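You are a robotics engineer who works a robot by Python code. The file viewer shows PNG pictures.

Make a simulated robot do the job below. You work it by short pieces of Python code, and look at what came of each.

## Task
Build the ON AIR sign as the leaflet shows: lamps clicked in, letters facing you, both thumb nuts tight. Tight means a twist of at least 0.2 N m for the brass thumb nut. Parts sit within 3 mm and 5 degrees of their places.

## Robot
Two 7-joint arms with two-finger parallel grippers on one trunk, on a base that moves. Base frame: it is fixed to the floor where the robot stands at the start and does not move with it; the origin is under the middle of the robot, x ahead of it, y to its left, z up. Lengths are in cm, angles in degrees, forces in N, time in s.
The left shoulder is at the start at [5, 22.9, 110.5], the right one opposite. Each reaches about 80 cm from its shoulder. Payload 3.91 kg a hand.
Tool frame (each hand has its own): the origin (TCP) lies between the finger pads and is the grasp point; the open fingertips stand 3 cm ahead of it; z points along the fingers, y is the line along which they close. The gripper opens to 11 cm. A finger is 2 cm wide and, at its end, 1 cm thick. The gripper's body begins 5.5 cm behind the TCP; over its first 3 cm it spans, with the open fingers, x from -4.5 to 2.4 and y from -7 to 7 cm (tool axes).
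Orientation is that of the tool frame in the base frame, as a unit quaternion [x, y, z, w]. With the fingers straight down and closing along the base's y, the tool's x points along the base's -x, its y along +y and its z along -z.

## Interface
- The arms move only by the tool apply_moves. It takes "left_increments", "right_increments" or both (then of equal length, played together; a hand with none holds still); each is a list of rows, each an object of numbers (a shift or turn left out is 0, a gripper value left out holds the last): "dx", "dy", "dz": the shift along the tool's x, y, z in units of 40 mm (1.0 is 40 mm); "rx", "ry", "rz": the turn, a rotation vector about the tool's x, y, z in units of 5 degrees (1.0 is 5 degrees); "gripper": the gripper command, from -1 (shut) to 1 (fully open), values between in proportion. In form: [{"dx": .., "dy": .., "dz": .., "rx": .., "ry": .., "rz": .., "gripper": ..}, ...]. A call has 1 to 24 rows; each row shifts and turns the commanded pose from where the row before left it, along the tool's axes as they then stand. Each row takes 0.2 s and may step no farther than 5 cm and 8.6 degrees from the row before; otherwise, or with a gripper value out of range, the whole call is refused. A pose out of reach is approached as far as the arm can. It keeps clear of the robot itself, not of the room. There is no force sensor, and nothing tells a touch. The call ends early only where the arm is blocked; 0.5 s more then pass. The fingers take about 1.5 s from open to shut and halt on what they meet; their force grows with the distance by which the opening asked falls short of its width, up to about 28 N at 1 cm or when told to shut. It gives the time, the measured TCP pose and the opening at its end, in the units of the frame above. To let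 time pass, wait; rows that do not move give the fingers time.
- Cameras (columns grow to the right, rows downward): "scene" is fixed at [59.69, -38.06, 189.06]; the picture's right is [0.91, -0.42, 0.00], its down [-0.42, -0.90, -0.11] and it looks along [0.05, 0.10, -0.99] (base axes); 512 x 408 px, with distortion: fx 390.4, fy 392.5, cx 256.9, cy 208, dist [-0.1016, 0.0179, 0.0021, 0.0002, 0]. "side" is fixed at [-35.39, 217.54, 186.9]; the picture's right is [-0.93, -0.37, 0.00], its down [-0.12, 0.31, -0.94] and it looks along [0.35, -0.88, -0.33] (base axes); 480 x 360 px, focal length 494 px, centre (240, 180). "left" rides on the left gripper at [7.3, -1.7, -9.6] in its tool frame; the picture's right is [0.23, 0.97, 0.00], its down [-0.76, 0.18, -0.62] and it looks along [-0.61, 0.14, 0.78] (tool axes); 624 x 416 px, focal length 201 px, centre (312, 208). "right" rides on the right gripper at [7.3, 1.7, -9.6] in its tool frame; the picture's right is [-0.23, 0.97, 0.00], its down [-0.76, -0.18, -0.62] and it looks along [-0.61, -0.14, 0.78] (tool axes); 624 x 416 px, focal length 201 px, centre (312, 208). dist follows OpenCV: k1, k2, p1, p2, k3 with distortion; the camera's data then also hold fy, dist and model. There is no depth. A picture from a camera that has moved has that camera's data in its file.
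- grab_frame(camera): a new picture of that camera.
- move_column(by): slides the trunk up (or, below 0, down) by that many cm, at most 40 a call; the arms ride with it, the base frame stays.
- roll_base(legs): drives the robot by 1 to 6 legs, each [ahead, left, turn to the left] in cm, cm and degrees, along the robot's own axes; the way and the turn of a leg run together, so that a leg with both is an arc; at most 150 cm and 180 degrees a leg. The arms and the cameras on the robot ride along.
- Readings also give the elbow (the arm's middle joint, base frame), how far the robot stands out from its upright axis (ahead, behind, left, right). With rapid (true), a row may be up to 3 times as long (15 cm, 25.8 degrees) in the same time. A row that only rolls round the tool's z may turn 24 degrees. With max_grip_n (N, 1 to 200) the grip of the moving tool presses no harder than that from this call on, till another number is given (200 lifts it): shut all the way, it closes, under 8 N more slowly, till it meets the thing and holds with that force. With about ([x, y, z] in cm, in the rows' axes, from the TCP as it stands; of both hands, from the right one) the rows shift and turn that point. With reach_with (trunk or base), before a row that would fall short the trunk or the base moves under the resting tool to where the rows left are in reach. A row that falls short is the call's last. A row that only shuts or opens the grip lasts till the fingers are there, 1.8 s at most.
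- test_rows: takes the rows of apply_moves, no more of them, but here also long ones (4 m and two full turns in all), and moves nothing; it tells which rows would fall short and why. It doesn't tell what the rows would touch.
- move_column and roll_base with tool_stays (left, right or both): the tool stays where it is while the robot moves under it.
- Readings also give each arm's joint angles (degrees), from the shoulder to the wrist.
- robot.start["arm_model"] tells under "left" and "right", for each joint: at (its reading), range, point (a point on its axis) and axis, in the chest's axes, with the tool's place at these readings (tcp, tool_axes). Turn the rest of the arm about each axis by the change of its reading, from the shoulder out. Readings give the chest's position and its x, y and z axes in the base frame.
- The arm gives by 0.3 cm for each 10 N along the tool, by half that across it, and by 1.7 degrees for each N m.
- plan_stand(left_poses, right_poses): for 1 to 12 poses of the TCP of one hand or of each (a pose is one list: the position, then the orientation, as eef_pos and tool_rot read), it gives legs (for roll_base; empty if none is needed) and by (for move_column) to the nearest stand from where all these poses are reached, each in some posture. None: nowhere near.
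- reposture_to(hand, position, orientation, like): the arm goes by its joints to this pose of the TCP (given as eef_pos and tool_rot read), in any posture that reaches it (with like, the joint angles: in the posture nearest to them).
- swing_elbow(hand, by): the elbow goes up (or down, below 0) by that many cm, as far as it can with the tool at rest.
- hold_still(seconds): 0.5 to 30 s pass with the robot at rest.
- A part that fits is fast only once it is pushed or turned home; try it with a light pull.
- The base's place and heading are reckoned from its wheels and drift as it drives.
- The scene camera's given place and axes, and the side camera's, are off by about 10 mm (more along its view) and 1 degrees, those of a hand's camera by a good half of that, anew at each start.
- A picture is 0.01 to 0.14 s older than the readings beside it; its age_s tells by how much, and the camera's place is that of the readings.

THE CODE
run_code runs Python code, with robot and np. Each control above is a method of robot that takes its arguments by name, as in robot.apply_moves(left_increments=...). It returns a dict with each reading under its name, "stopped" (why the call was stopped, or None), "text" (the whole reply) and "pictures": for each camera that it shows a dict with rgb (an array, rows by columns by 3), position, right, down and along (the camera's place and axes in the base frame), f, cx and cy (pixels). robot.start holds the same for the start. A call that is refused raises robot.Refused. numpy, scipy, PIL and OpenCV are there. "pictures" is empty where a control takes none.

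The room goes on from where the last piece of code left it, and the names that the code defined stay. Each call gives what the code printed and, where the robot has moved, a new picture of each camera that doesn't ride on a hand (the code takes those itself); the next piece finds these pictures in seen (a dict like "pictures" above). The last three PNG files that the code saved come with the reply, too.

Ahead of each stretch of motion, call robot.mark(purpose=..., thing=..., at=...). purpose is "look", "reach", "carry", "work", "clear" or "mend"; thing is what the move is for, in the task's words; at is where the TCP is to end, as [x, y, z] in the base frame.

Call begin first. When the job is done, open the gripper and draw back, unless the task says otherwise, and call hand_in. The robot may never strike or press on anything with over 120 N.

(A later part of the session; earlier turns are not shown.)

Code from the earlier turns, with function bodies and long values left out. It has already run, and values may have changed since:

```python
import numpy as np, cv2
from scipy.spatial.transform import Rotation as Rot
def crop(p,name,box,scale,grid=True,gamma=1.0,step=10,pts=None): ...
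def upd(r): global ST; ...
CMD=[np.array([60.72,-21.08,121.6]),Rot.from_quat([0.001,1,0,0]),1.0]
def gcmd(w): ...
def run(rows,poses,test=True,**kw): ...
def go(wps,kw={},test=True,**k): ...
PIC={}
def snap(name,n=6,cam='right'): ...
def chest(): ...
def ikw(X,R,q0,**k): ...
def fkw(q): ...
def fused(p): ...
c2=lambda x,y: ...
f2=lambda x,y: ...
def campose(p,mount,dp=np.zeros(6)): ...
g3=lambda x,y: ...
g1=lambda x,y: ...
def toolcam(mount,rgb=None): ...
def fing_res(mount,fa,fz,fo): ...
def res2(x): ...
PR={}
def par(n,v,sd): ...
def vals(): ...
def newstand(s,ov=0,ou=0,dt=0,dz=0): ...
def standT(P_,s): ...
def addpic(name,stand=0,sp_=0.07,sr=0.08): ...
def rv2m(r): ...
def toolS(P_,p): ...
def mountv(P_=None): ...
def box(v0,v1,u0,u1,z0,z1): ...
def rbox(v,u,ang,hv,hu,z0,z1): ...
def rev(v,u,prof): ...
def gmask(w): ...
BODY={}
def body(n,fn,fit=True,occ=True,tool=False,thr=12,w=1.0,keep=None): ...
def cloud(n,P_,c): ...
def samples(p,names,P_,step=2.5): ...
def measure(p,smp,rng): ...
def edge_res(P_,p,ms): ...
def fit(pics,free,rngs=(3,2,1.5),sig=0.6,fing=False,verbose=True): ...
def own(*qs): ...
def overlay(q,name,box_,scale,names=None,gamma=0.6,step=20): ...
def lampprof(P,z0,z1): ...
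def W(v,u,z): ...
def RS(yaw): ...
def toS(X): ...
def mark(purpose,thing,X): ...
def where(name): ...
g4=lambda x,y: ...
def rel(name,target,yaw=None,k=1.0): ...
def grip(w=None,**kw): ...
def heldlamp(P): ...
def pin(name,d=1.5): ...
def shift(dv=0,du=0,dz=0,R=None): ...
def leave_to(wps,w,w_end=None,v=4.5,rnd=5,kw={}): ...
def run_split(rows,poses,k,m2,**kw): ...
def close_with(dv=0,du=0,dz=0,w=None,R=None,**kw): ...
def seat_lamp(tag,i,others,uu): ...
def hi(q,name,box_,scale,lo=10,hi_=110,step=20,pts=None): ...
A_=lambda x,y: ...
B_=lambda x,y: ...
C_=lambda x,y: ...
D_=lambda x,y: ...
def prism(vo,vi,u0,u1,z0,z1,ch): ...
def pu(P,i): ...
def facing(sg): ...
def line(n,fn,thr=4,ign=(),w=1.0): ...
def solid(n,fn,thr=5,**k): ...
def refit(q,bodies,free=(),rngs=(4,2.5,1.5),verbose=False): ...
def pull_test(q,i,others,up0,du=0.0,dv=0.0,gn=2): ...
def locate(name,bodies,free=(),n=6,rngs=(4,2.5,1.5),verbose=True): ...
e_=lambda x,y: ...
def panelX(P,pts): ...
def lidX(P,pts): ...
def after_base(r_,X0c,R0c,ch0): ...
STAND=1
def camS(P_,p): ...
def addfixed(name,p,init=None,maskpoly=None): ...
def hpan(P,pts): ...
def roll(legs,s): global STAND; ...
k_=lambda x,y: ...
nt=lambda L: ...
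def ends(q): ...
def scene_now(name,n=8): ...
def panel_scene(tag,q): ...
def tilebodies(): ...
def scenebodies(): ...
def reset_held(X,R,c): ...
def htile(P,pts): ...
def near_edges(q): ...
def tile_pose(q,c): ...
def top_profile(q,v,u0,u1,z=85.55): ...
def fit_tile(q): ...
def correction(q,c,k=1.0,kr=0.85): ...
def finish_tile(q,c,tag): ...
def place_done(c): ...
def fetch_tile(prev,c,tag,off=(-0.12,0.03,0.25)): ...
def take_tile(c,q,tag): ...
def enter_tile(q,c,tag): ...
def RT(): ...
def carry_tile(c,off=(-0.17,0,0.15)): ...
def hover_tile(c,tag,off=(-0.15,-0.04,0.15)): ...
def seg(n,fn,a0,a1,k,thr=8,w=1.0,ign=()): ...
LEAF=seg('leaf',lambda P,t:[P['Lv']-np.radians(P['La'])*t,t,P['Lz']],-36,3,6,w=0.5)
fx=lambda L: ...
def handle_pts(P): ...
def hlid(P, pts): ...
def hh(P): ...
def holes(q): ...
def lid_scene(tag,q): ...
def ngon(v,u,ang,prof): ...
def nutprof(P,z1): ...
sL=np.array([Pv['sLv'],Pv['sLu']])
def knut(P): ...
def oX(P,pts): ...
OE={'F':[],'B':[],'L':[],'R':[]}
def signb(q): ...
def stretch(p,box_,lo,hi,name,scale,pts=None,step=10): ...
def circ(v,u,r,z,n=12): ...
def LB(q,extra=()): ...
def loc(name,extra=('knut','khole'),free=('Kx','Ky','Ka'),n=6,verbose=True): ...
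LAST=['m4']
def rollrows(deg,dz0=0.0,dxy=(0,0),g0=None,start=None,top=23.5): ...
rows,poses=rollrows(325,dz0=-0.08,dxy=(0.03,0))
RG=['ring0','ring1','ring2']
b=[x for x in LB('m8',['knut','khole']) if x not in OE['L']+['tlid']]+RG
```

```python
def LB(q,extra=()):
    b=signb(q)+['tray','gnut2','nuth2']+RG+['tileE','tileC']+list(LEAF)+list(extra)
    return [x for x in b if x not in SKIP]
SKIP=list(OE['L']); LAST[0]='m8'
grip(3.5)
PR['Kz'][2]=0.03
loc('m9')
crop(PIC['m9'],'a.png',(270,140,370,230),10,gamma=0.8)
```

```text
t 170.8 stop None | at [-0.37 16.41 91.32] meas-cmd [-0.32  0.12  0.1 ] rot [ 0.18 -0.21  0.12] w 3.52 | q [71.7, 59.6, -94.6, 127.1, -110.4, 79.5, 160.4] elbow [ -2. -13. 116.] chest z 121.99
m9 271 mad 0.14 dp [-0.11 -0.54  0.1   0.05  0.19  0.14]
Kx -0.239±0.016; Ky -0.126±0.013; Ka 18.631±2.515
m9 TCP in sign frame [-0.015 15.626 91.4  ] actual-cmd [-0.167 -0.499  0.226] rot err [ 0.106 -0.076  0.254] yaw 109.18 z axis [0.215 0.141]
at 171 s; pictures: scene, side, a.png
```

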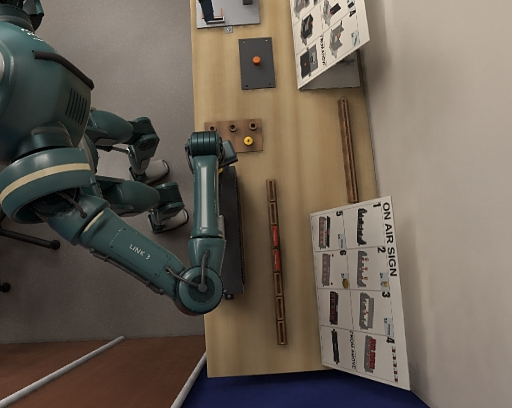

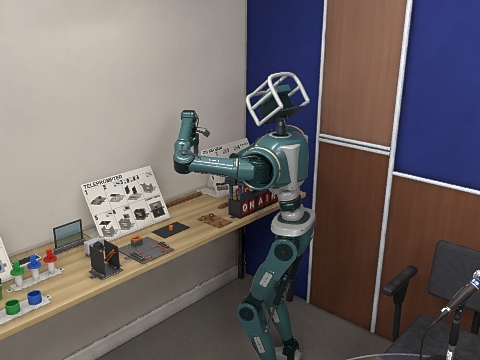

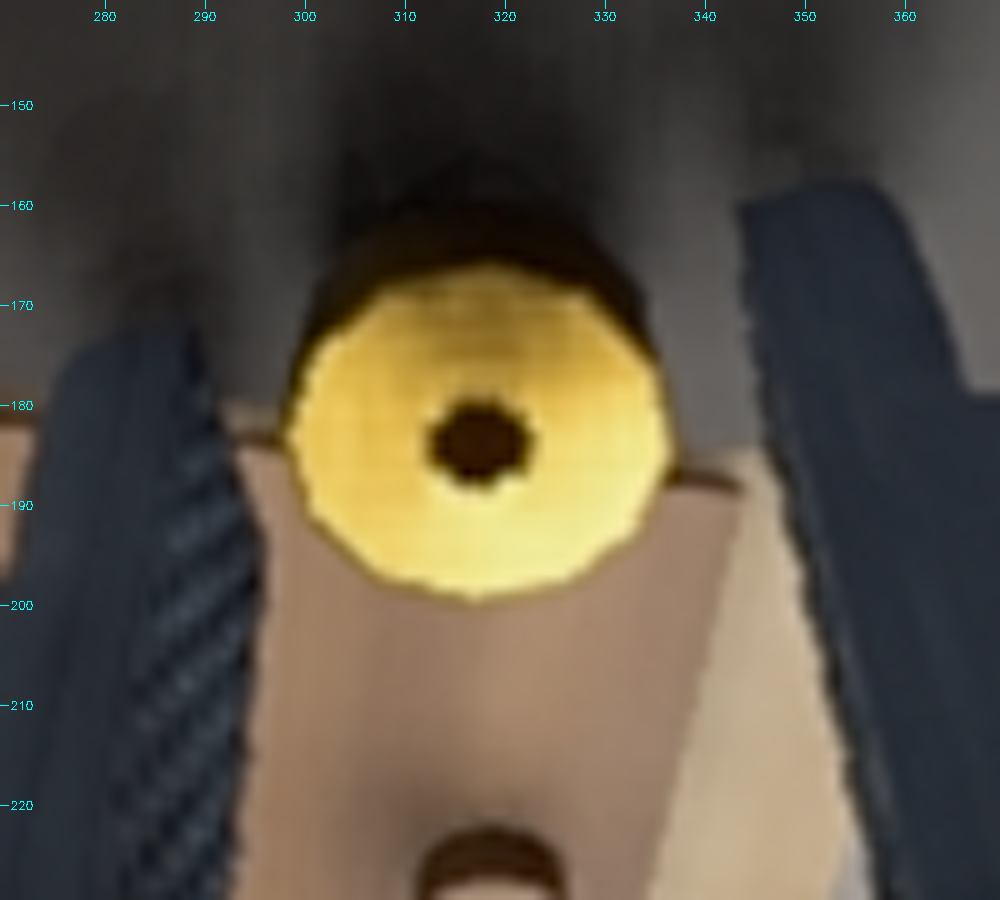

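```python
BODY['tray']['keep']=lambda X,P:X[:,1]>P['tru']-P['trhu']+0.8
print({k:round(vals()[k],2) for k in ['trv','tru','tra','trhv','trhu','Yz']})
par('Qz',89.0,0.6); par('Qa',0,10); par('Qv',sL[0],0.04); par('Qu',sL[1],0.04)
body('qnut',lambda P:ngon(P['Qv'],P['Qu'],P['Qa'],nutprof(P,P['Qz'])),thr=6)
body('qtop',lambda P:ngon(P['Qv'],P['Qu'],P['Qa'],[(P['Nr']-0.035,P['Qz']-0.035)]),thr=25,occ=False); BODY['qtop']['ign']=('qnut',); BODY['qtop']['nomask']=True
body('qhole',lambda P:rev(P['Qv'],P['Qu'],[(P['rh'],P['Qz']-0.03)]),occ=False,thr=8,w=0.5); BODY['qhole']['ign']=('qnut',); BODY['qhole']['nomask']=True
def ktop(P):
    a_=np.radians(P['Ka'])+np.arange(12)*np.pi/6; r_=P['Nr']-0.035
    return np.stack([P['Kx']+r_*np.cos(a_),P['Ky']+r_*np.sin(a_),0*a_+P['Kz']+0.035],1)
body('ktop',ktop,tool=True,thr=25,occ=False); BODY['ktop']['ign']=('knut',); BODY['ktop']['nomask']=True
BODY['knut']['fit']=False; BODY['qnut']['fit']=False
for q in ['m8','m9']:
    for k in own(q): PR[k][0]=PR[k.replace(q,'m7')][0]
    fit({q:LB(q,['knut'])},own(q),rngs=(4,3,2,1.5)); where(q)
par('Kr',1.25,0.05)
for q,z0,x0 in [('m8',1.76,0),('m9',2.3,0)]:
    PR['Kz'][:]=[z0,z0,1.0]; PR['Kx'][:]=[x0,0,0.5]; PR['Ky'][:]=[0,0,0.3]
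    fit({q:['knut','ktop','khole']},['Kx','Ky','Kz','Ka'],rngs=(4,3,2,1.5))
    overlay(q,'a.png' if q=='m8' else 'b.png',(280,150,360,215),12,step=10)
```

```text
{'trv': np.float64(3.99), 'tru': np.float64(28.02), 'tra': np.float64(0.04), 'trhv': np.float64(8.49), 'trhu': np.float64(4.98), 'Yz': 78.06}
m8 214 mad 0.14 dp [-0.05 -0.35  0.09 -0.02  0.19  0.28]

m8 TCP in sign frame [-0.01  15.837 91.4  ] actual-cmd [-0.162 -0.288  0.226] rot err [ 0.043 -0.098  0.389] yaw 109.32 z axis [0.236 0.078]
m9 220 mad 0.12 dp [-0.05 -0.36  0.1  -0.01  0.17  0.16]

m9 TCP in sign frame [-0.021 15.811 91.395] actual-cmd [-0.173 -0.314  0.221] rot err [ 0.06  -0.113  0.275] yaw 109.20 z axis [0.252 0.094]
m8 49 mad 0.15 dp [-0.05 -0.35  0.09 -0.02  0.19  0.28]
Kx 0.031±0.043; Ky 0.000±0.012; Kz 1.756±0.066; Ka 15.513±2.551
m9 47 mad 0.19 dp [-0.05 -0.36  0.1  -0.01  0.17  0.16]
Kx -0.026±0.047; Ky -0.074±0.014; Kz 2.389±0.074; Ka 16.095±2.740
at 171 s; pictures: a.png, b.png
```

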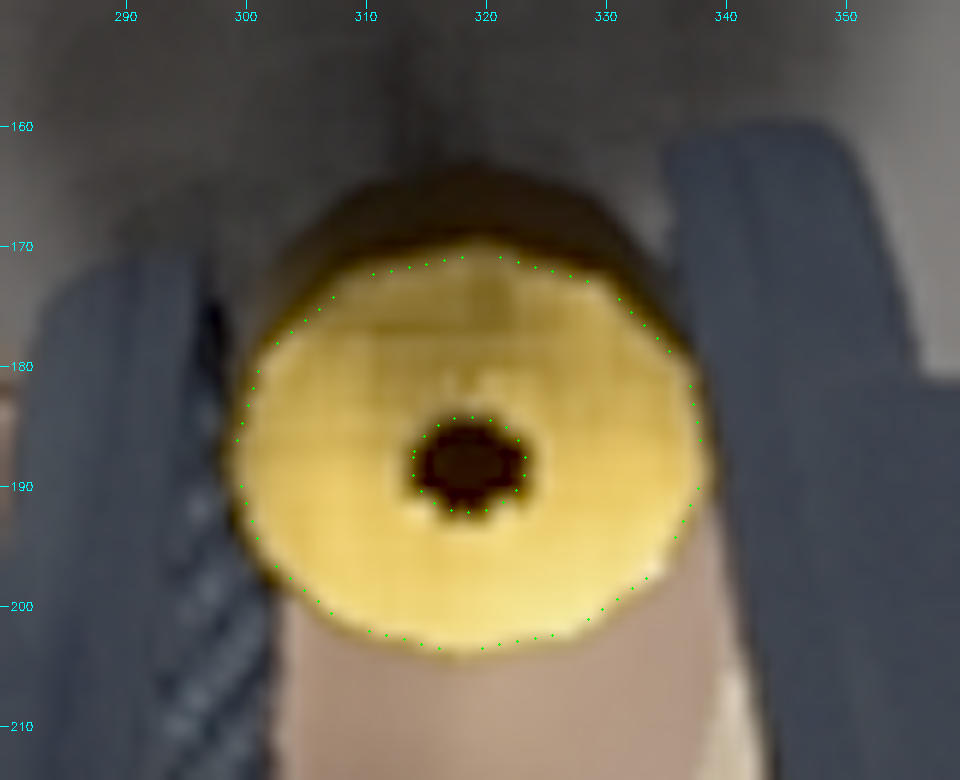

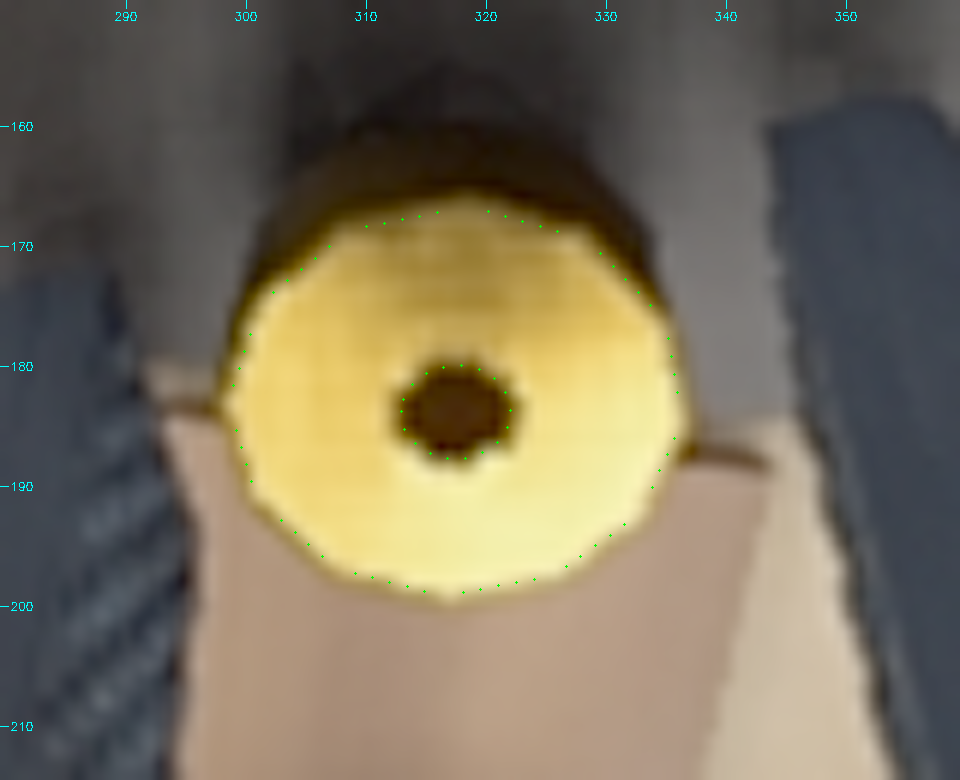

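```python
rows,poses=rollrows(-300,dz0=-0.63,dxy=(0.04,0.04))
run(rows,poses)
def knfit(q,z0=1.76,zs=1.0,verbose=True):
    PR['Kz'][:]=[z0,z0,zs]; PR['Kx'][:]=[0,0,0.3]; PR['Ky'][:]=[0,0,0.3]; PR['Ka'][:]=[15,15,10]
    fit({q:['knut','ktop','khole']},['Kx','Ky','Kz','Ka'],rngs=(4,3,2,1.5),verbose=verbose)
    Pv=vals(); X_,R_=toolS(Pv,PIC[q]); N_=X_+R_@np.array([Pv['Kx'],Pv['Ky'],Pv['Kz']]); print('nut top at',N_); return N_
def loc(name,n=6,z0=1.76,zs=1.0,verbose=False):
    snap(name,n); addpic(name,STAND,sp_=0.15)
    for i in range(6): PR[f'{name}_{i}'][0]=PR[f'{LAST[0]}_{i}'][0]
    fit({name:LB(name,['knut'])},own(name),rngs=(4,3,2,1.5),verbose=verbose); LAST[0]=name
    where(name); return knfit(name,z0,zs)
LAST[0]='m9'
loc('m10')
overlay('m10','a.png',(200,100,440,280),5,names=LB('m10',['knut','ktop','khole']))
```

```text
t 174.2 stop None | at [-0.15 16.41 90.7 ] meas-cmd [-0.14  0.09  0.11] rot [0.03 0.04 0.42] w 3.52 | q [93.6, 55.5, -120.1, 126.6, -105.6, 67.2, -136.0] elbow [ -0. -11. 122.] chest z 121.76
m10 TCP in sign frame [-0.04  15.906 90.806] actual-cmd [-0.232 -0.259  0.261] rot err [0.047 0.331 0.408] yaw 49.34 z axis [-0.192  0.08 ]
m10 40 mad 0.07 dp [-0.22 -0.23  0.12  0.17  0.34  0.02]
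Kx 0.280±0.042; Ky -0.044±0.014; Kz 1.320±0.071; Ka 15.349±2.825
nut top at [-0.194 15.667 89.486]
at 174 s; pictures: scene, side, a.png
```

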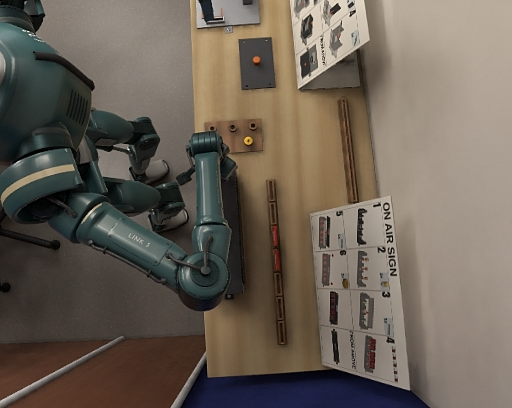

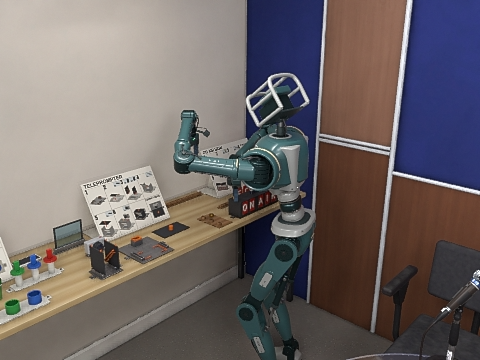

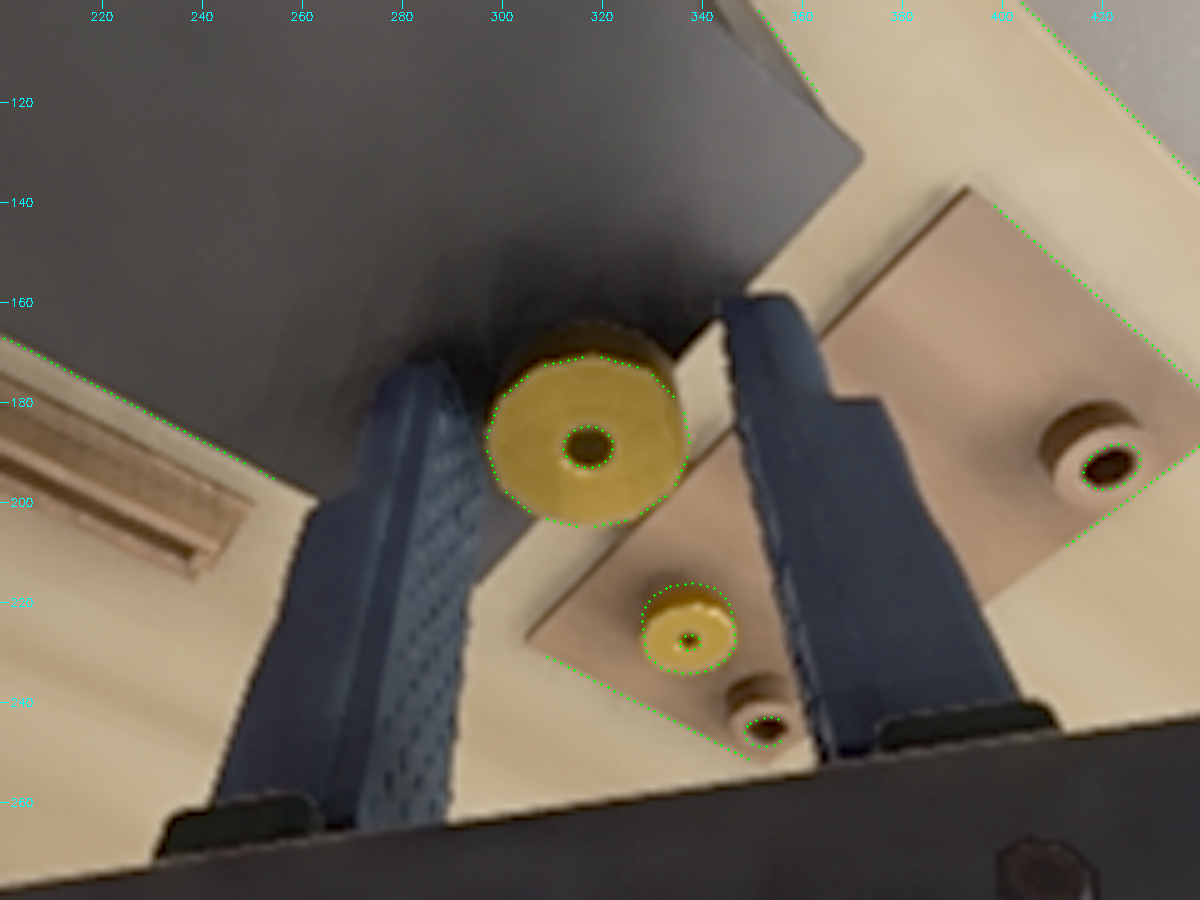

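```python
STUD=[sL]
def qfit(q,verbose=False):
    """nut on the stud's axis: its top height, and its angle in the hand"""
    PR['Qv'][:]=[STUD[0][0],STUD[0][0],0.03]; PR['Qu'][:]=[STUD[0][1],STUD[0][1],0.03]; PR['Qz'][2]=0.6; PR['Qz'][1]=PR['Qz'][0]
    par('Qr',0,0.1)
    X_,R_=toolS(vals(),PIC[q]); yaw=np.degrees(np.arctan2(-R_[1,0],-R_[0,0])); best=None
    PR['Qa'][:]=[yaw+15,yaw+15,12]
    fit({q:['qnut','qtop','qhole']},['Qv','Qu','Qz','Qa','Qr'],rngs=(4,3,2,1.5),verbose=verbose)
    Pv=vals(); N_=np.array([Pv['Qv'],Pv['Qu'],Pv['Qz']]); k=R_.T@(N_-X_)
    print('  nut top',np.round(N_,3),'in tool',np.round(k,3),'angle %.1f, in hand %.1f'%(Pv['Qa']%30,(Pv['Qa']-yaw)%30)); return N_
BODY['qtop']['fn']=lambda P:ngon(P['Qv'],P['Qu'],P['Qa'],[(P['Nr']-0.035+P['Qr'],P['Qz']-0.035)])
def loc(name,n=6,verbose=False,nut=True):
    snap(name,n); addpic(name,STAND,sp_=0.15)
    for i in range(6): PR[f'{name}_{i}'][0]=PR[f'{LAST[0]}_{i}'][0]
    fit({name:LB(name,['knut'])},own(name),rngs=(4,3,2,1.5),verbose=verbose); LAST[0]=name
    where(name)
    if nut: return qfit(name)
PR['Kx'][0]=0; PR['Ky'][0]=0; PR['Kz'][0]=1.76
PR['Qz'][0]=89.6; qfit('m8'); PR['Qz'][0]=89.0; qfit('m9'); qfit('m10')
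grip()
loc('m11')
rows,poses=rollrows(300,dz0=-0.25)
run(rows,poses)
loc('m12')
overlay('m12','a.png',(200,100,440,280),5,names=LB('m12',['qnut','qtop','qhole']))
```

```text
nut top [-0.005 15.913 89.485] in tool [-0.071 -0.022  1.915] angle 3.8, in hand 14.5
  nut top [ 0.04  15.92  88.913] in tool [-0.082 -0.081  2.483] angle 2.1, in hand 12.9
  nut top [ 0.05  15.874 89.004] in tool [-0.036 -0.095  1.801] angle 4.5, in hand 15.2
 t 175.0 stop None | at [-0.13 16.34 90.83] meas-cmd [-0.12  0.02  0.24] rot [-0.09 -0.18  0.42] w 2.44 | q [93.6, 55.5, -120.0, 126.6, -105.6, 67.4, -135.9] elbow [ -0. -11. 122.] chest z 121.76
m11 TCP in sign frame [ 0.031 15.853 90.805] actual-cmd [-0.16  -0.312  0.261] rot err [-0.053  0.22   0.35 ] yaw 49.28 z axis [-0.081 -0.019]
  nut top [ 0.045 15.881 89.01 ] in tool [-0.032  0.007  1.795] angle 5.1, in hand 15.8
 t 178.4 stop None | at [-0.28 16.25 90.68] meas-cmd [-0.27 -0.07  0.34] rot [-0.08 -0.22  0.12] w 2.44 | q [69.3, 59.1, -93.2, 126.2, -111.6, 79.8, 160.0] elbow [ -2. -13. 116.] chest z 122.1
m12 TCP in sign frame [ 0.056 15.813 90.712] actual-cmd [-0.136 -0.352  0.418] rot err [-0.194 -0.044  0.301] yaw 109.23 z axis [ 0.184 -0.16 ]
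  nut top [ 0.037 15.919 88.786] in tool [-0.113 -0.013  1.926] angle 3.8, in hand 14.6
at 178 s; pictures: scene, side, a.png
```

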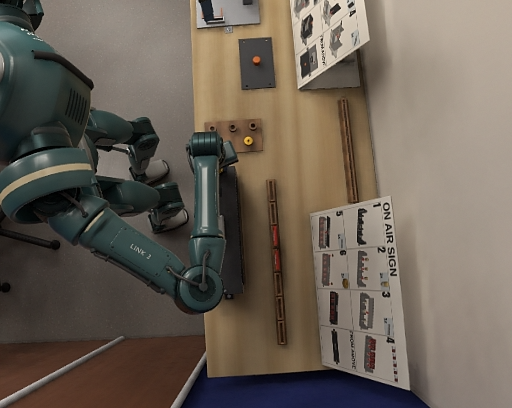

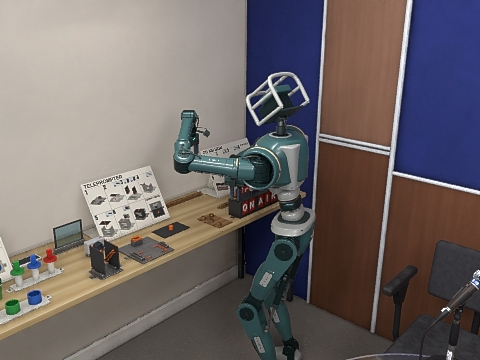

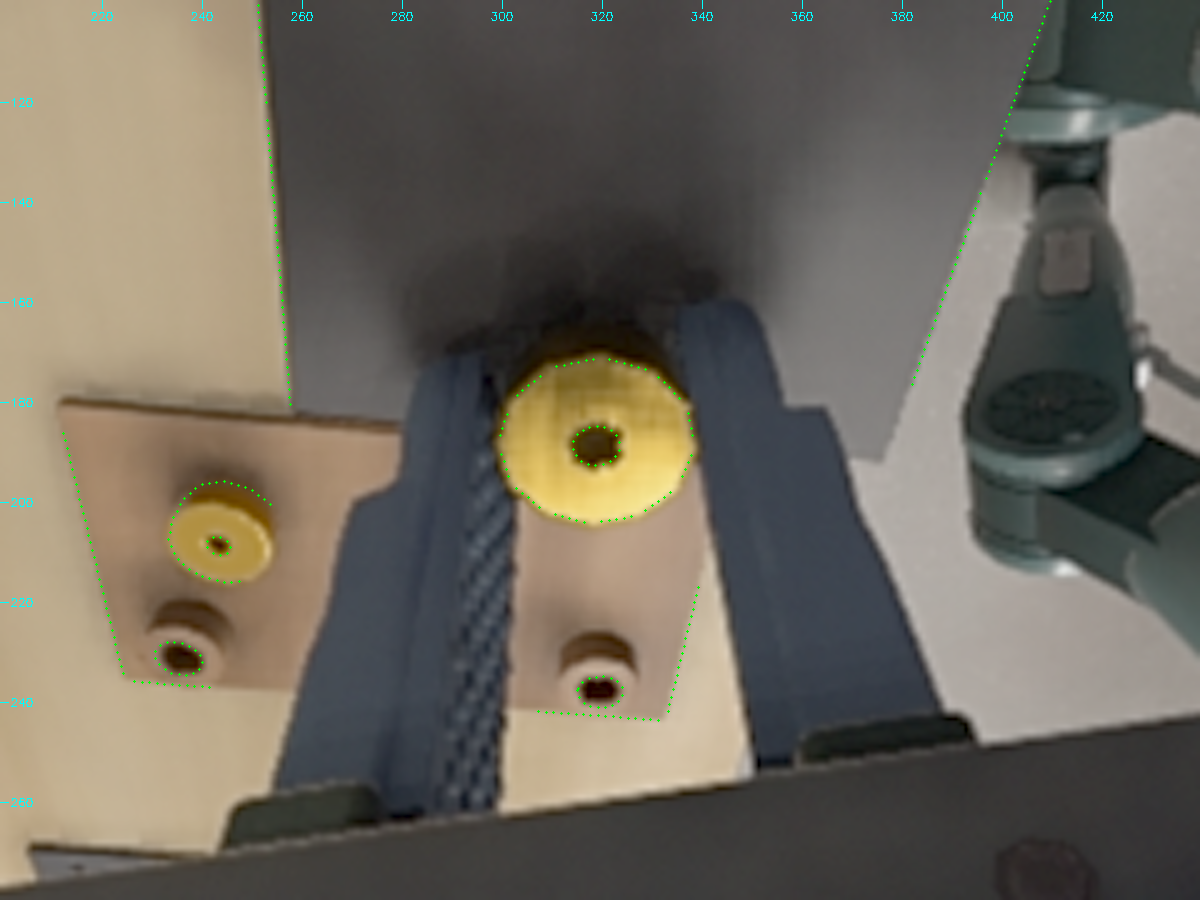

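```python
def regrip(back,dz=0,dxy=(0,0),N=None,w=3.5):
    rows,poses=rollrows(-back,dz0=dz,dxy=dxy)
    rows=[dict(gripper=gcmd(w))]+rows+[dict(gripper=-1.0)]; poses=[(CMD[0].copy(),CMD[1])]+poses+[poses[-1]]
    return run(rows,poses,**({} if N is None else dict(max_grip_n=N)))
regrip(300,dz=0.03,dxy=(0.05,0),N=20)
loc('m13')
rows,poses=rollrows(300,dz0=-0.1)
run(rows,poses)
loc('m14')
overlay('m14','a.png',(200,100,440,280),5,names=LB('m14',['qnut','qtop','qhole']))
```

```text
t 183.2 stop None | at [-0.13 16.42 90.58] meas-cmd [-0.17  0.1   0.21] rot [ 0.23 -0.24 -0.05] w 2.44 | q [91.7, 55.7, -119.1, 126.1, -106.9, 67.0, -135.7] elbow [ -1. -11. 122.] chest z 122.05
m13 TCP in sign frame [ 0.044 15.903 90.494] actual-cmd [-0.198 -0.262  0.169] rot err [ 0.279  0.094 -0.037] yaw 48.89 z axis [0.046 0.313]
  nut top [ 0.032 15.896 88.869] in tool [ 0.021 -0.     1.625] angle 4.7, in hand 15.8
 t 186.6 stop None | at [-0.27 16.45 90.49] meas-cmd [-0.31  0.13  0.22] rot [0.07 0.09 0.12] w 2.44 | q [70.3, 59.1, -94.5, 126.1, -111.3, 79.0, 160.2] elbow [ -2. -13. 116.] chest z 122.0
m14 TCP in sign frame [ 0.016 15.848 90.488] actual-cmd [-0.226 -0.317  0.263] rot err [0.009 0.08  0.191] yaw 109.12 z axis [0.059 0.043]
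  nut top [ 0.01  15.915 88.716] in tool [-0.065 -0.014  1.772] angle 4.7, in hand 15.6
at 187 s; pictures: scene, side, a.png
```

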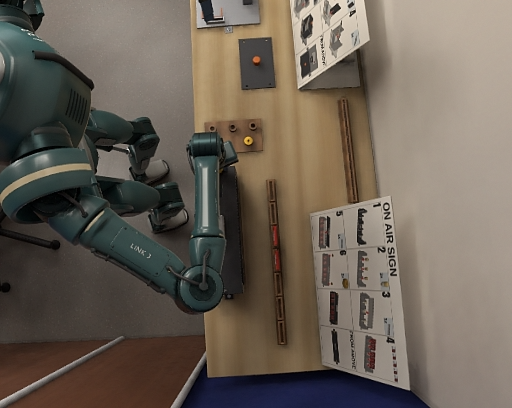

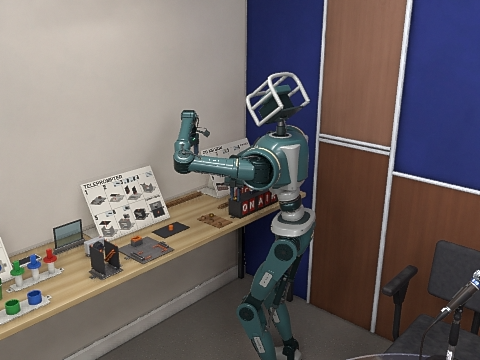

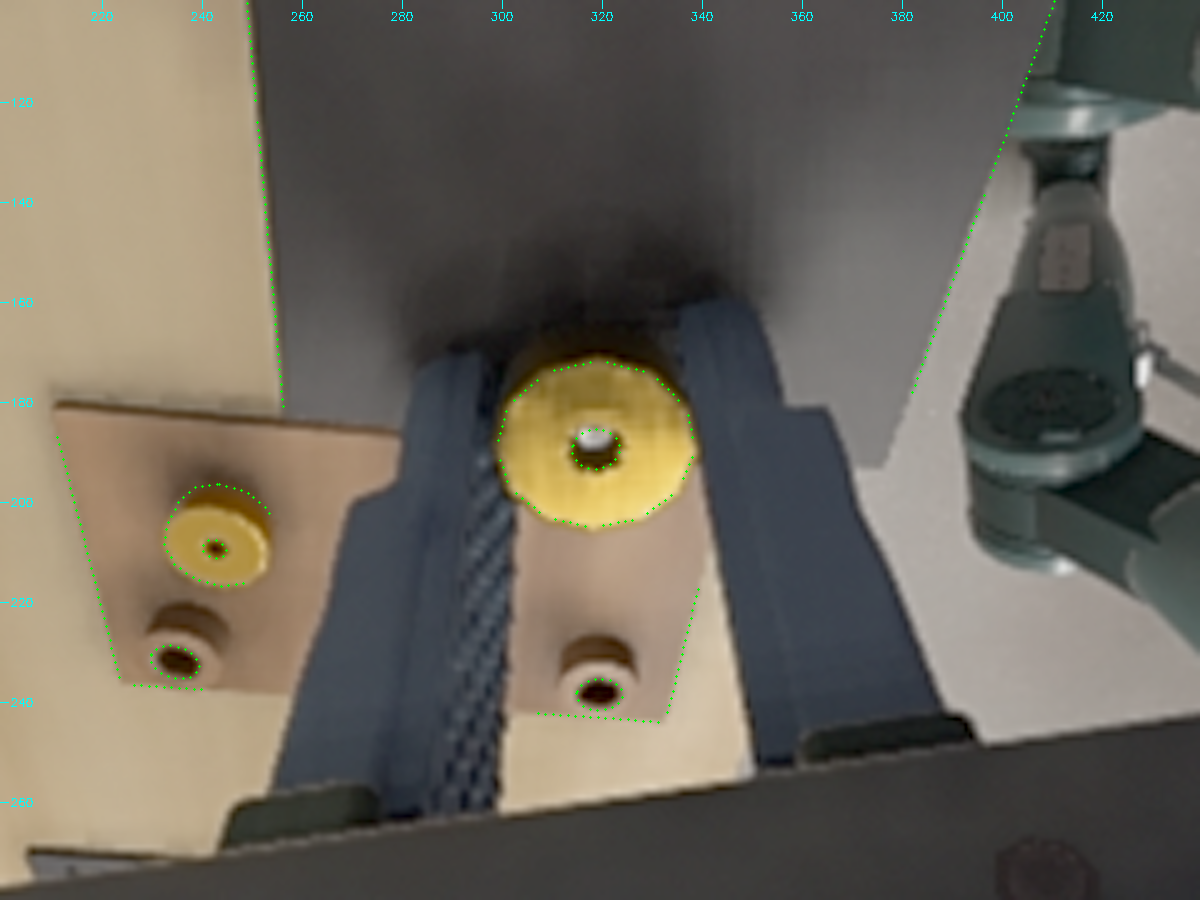

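```python
def rollerr(q=None):
    if q is None: return np.degrees((Rot.from_quat(ST['right_tool_rot'])*CMD[1].inv()).as_rotvec())[2]
    p=PIC[q]; X_,R_=toolS(vals(),p); o,A=standT(vals(),p['stand'])
    return np.degrees(Rot.from_matrix(R_@(A.T@p['cmd'][1].as_matrix()).T).as_rotvec())[2]
regrip(300,dz=0.0)
loc('m15')
w0=ST['right_width']
for i,dg in enumerate([100,100,100]):
    rows,poses=rollrows(dg,dz0=-0.06 if i==0 else 0)
    run(rows,poses)
    q=f'm{16+i}'; loc(q)
    if rollerr()>0.4 or ST['right_width']>w0+0.035: break
overlay(q,'a.png',(200,100,440,280),5,names=LB(q,['qnut','qtop','qhole']))
crop(PIC[q],'b.png',(270,140,370,230),10,gamma=0.8)
```

```text
t 191.6 stop None | at [-0.13 16.3  90.46] meas-cmd [-0.17 -0.02  0.19] rot [ 0.2  -0.4  -0.05] w 2.47 | q [91.0, 55.8, -118.5, 126.1, -107.2, 67.4, -135.7] elbow [ -0. -12. 121.] chest z 122.09
m15 TCP in sign frame [-0.042 15.922 90.378] actual-cmd [-0.284 -0.243  0.154] rot err [ 0.284 -0.382 -0.018] yaw 48.91 z axis [0.522 0.318]
  nut top [ 0.006 15.927 88.635] in tool [-0.018 -0.028  1.744] angle 4.8, in hand 15.9
 t 193.2 stop None | at [-0.07 16.14 90.34] meas-cmd [-0.11 -0.18  0.13] rot [-0.21 -0.05 -0.27] w 2.47 | q [85.8, 57.5, -111.5, 126.2, -107.6, 71.7, -37.1] elbow [ -1. -12. 120.] chest z 121.66
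m16 TCP in sign frame [-0.044 15.956 90.405] actual-cmd [-0.286 -0.209  0.241] rot err [-0.28  -0.29   0.006] yaw -51.07 z axis [ 0.429 -0.246]
  nut top [ 0.004 15.911 88.614] in tool [-0.051  0.003  1.792] angle 24.1, in hand 15.1
 t 194.7 stop None | at [-0.2  16.25 90.48] meas-cmd [-0.24 -0.07  0.27] rot [-0.1  -0.27  0.28] w 2.47 | q [78.1, 58.8, -103.3, 126.5, -109.7, 75.3, 61.4] elbow [ -2. -12. 118.] chest z 121.9
m17 TCP in sign frame [-0.065 15.884 90.417] actual-cmd [-0.307 -0.281  0.253] rot err [-0.054 -0.155  0.643] yaw -150.43 z axis [ 0.294 -0.018]
  nut top [ 0.014 15.921 88.773] in tool [0.08  0.001 1.645] angle 15.3, in hand 15.8
 t 196.2 stop None | at [-0.12 16.31 90.5 ] meas-cmd [-0.16 -0.02  0.29] rot [-0.19  0.08 -0.13] w 2.47 | q [69.8, 58.8, -94.2, 125.8, -111.4, 79.3, 160.4] elbow [ -2. -13. 116.] chest z 122.13
m18 TCP in sign frame [-0.003 15.873 90.481] actual-cmd [-0.245 -0.292  0.316] rot err [-0.235  0.165 -0.09 ] yaw 108.84 z axis [-0.026 -0.201]
  nut top [-0.001 15.914 88.626] in tool [-0.044 -0.017  1.854] angle 4.7, in hand 15.9
at 196 s; pictures: scene, side, a.png, b.png
```

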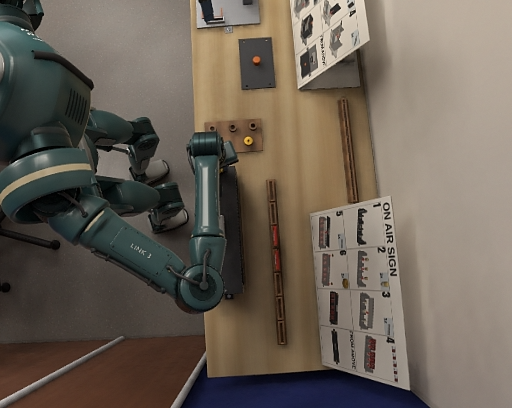

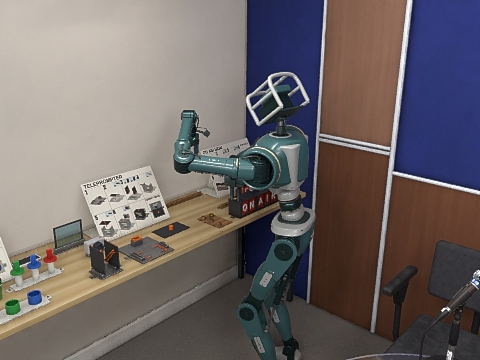

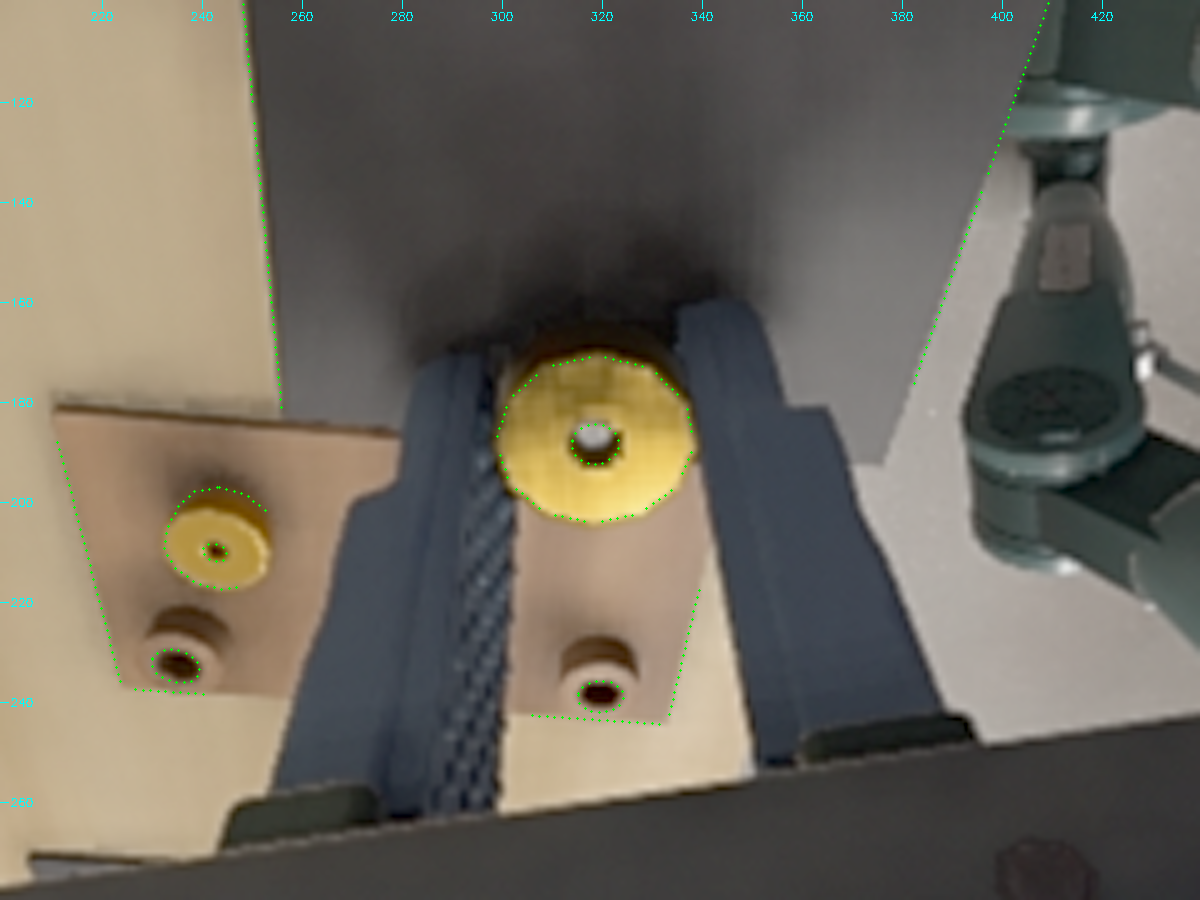

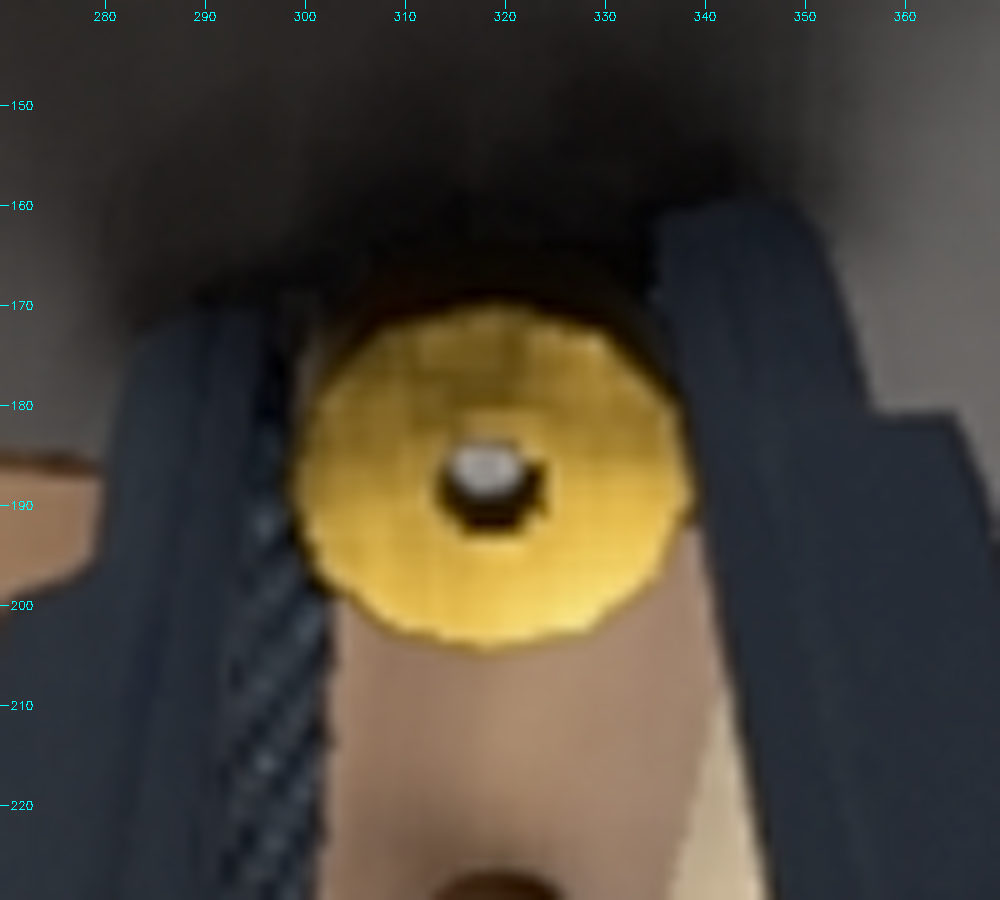

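```python
def inhand(q):
    X_,R_=toolS(vals(),PIC[q]); return (vals()['Qa']-np.degrees(np.arctan2(-R_[1,0],-R_[0,0])))%30
regrip(300,dz=0.0,dxy=(0.05,0))
loc('m19')
w0=ST['right_width']
for i,dg in enumerate([100,100,100]):
    rows,poses=rollrows(dg,dz0=-0.06 if i==0 else 0)
    run(rows,poses)
    q=f'm{20+i}'; loc(q)
    if rollerr()>0.55 or ST['right_width']>w0+0.025 or abs(inhand(q)-15.3)>3: break
overlay(q,'a.png',(200,100,440,280),5,names=LB(q,['qnut','qtop','qhole']))
crop(PIC[q],'b.png',(270,140,370,230),10,gamma=0.8)
```

```text
t 200.4 stop None | at [-0.04 16.32 90.45] meas-cmd [-0.13  0.    0.24] rot [ 0.16 -0.14  0.42] w 2.47 | q [93.4, 55.5, -120.1, 126.3, -105.7, 66.9, -136.2] elbow [ -1. -11. 122.] chest z 121.47
m19 TCP in sign frame [-0.026 15.946 90.355] actual-cmd [-0.318 -0.219  0.191] rot err [ 0.225 -0.156  0.412] yaw 49.34 z axis [0.294 0.26 ]
  nut top [-0.002 15.937 88.548] in tool [ 0.004 -0.023  1.808] angle 4.2, in hand 14.8
 t 202.0 stop None | at [-0.08 16.12 90.51] meas-cmd [-0.17 -0.2   0.36] rot [-0.35 -0.13  0.24] w 2.43 | q [85.9, 57.2, -111.8, 126.0, -107.6, 71.6, -37.4] elbow [ -1. -12. 120.] chest z 121.83
m20 TCP in sign frame [-0.048 15.952 90.406] actual-cmd [-0.34  -0.213  0.302] rot err [-0.409 -0.347  0.305] yaw -50.77 z axis [ 0.487 -0.374]
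  nut top [-0.004 15.907 88.514] in tool [-0.042  0.001  1.893] angle 25.2, in hand 15.9
 t 203.6 stop None | at [-0.17 16.23 90.41] meas-cmd [-0.26 -0.09  0.26] rot [-0.29  0.15  0.98] w 2.45 | q [79.1, 58.6, -103.8, 126.4, -108.8, 75.3, 60.7] elbow [ -2. -12. 118.] chest z 121.48
m21 TCP in sign frame [-0.025 15.9   90.418] actual-cmd [-0.317 -0.265  0.314] rot err [-0.156  0.116  1.156] yaw -149.92 z axis [ 0.024 -0.121]
  nut top [ 0.015 15.917 88.69 ] in tool [0.044 0.002 1.728] angle 15.5, in hand 15.5
at 204 s; pictures: scene, side, a.png, b.png
```

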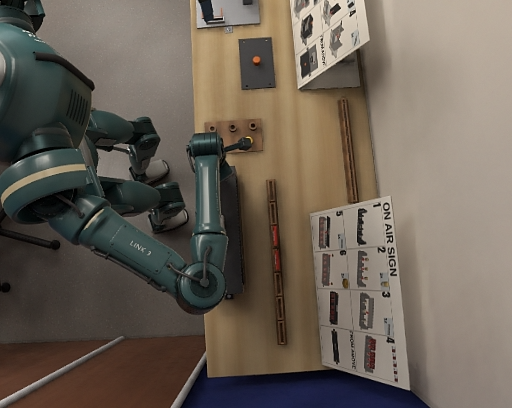

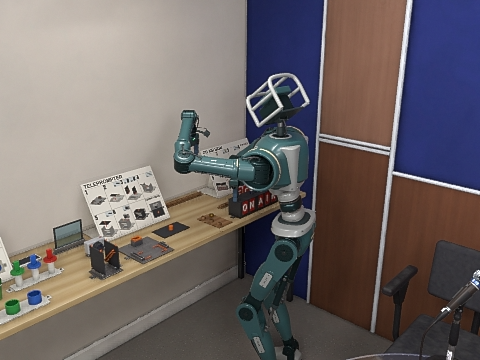

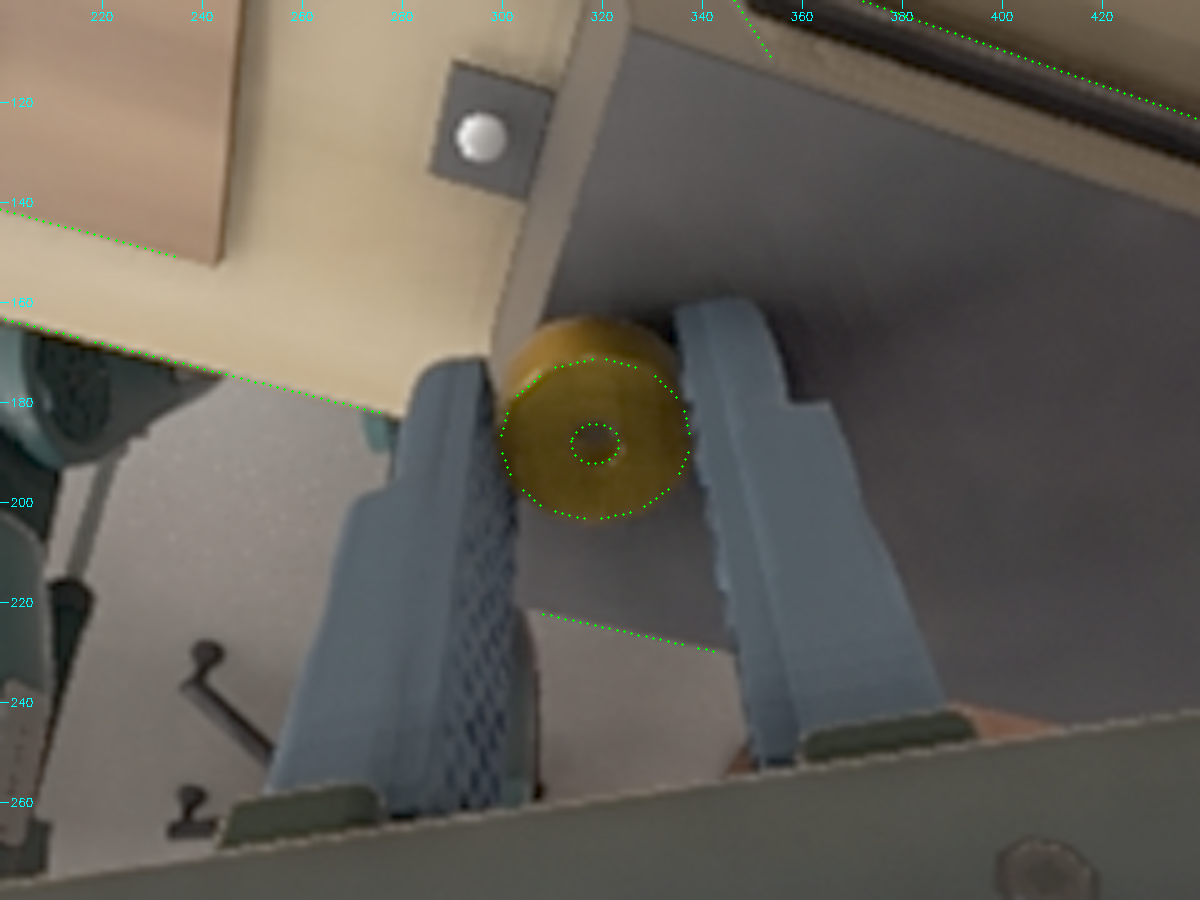

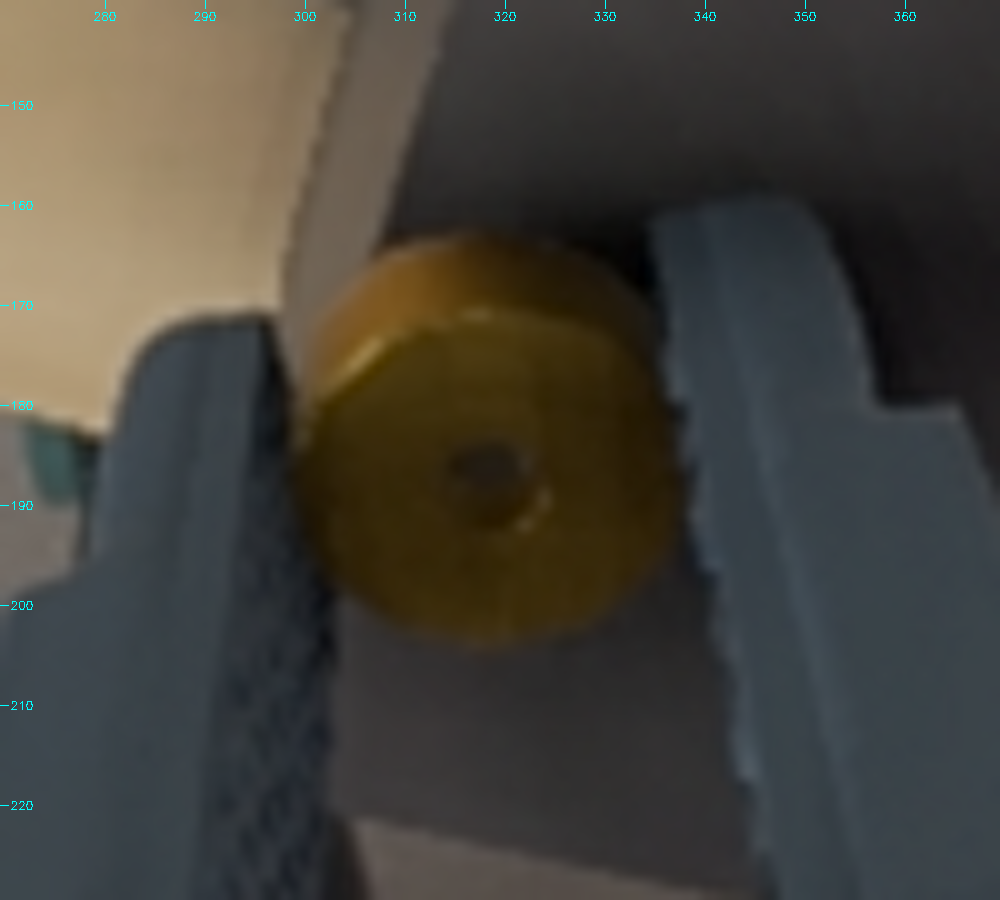

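```python
rows,poses=rollrows(40)
run(rows,poses)
loc('m22',n=10)
crop(PIC['m22'],'a.png',(270,140,370,230),10,gamma=0.6)
overlay('m22','b.png',(0,0,624,300),2,names=LB('m22',['qnut','qtop','qhole']))
```

```text
t 204.7 stop None | at [-0.01 16.34 90.48] meas-cmd [-0.1   0.02  0.33] rot [ 0.01 -0.43  0.39] w 2.5 | q [76.1, 59.0, -100.4, 126.4, -110.1, 76.6, 100.6] elbow [ -2. -13. 117.] chest z 121.71
m22 TCP in sign frame [ 0.266 15.784 90.488] actual-cmd [-0.026 -0.381  0.383] rot err [ 0.073 -0.381  0.491] yaw 169.42 z axis [0.519 0.109]
  nut top [ 0.013 15.907 88.652] in tool [-0.287 -0.069  1.834] angle 9.9, in hand 20.5
at 205 s; pictures: scene, side, a.png, b.png
```

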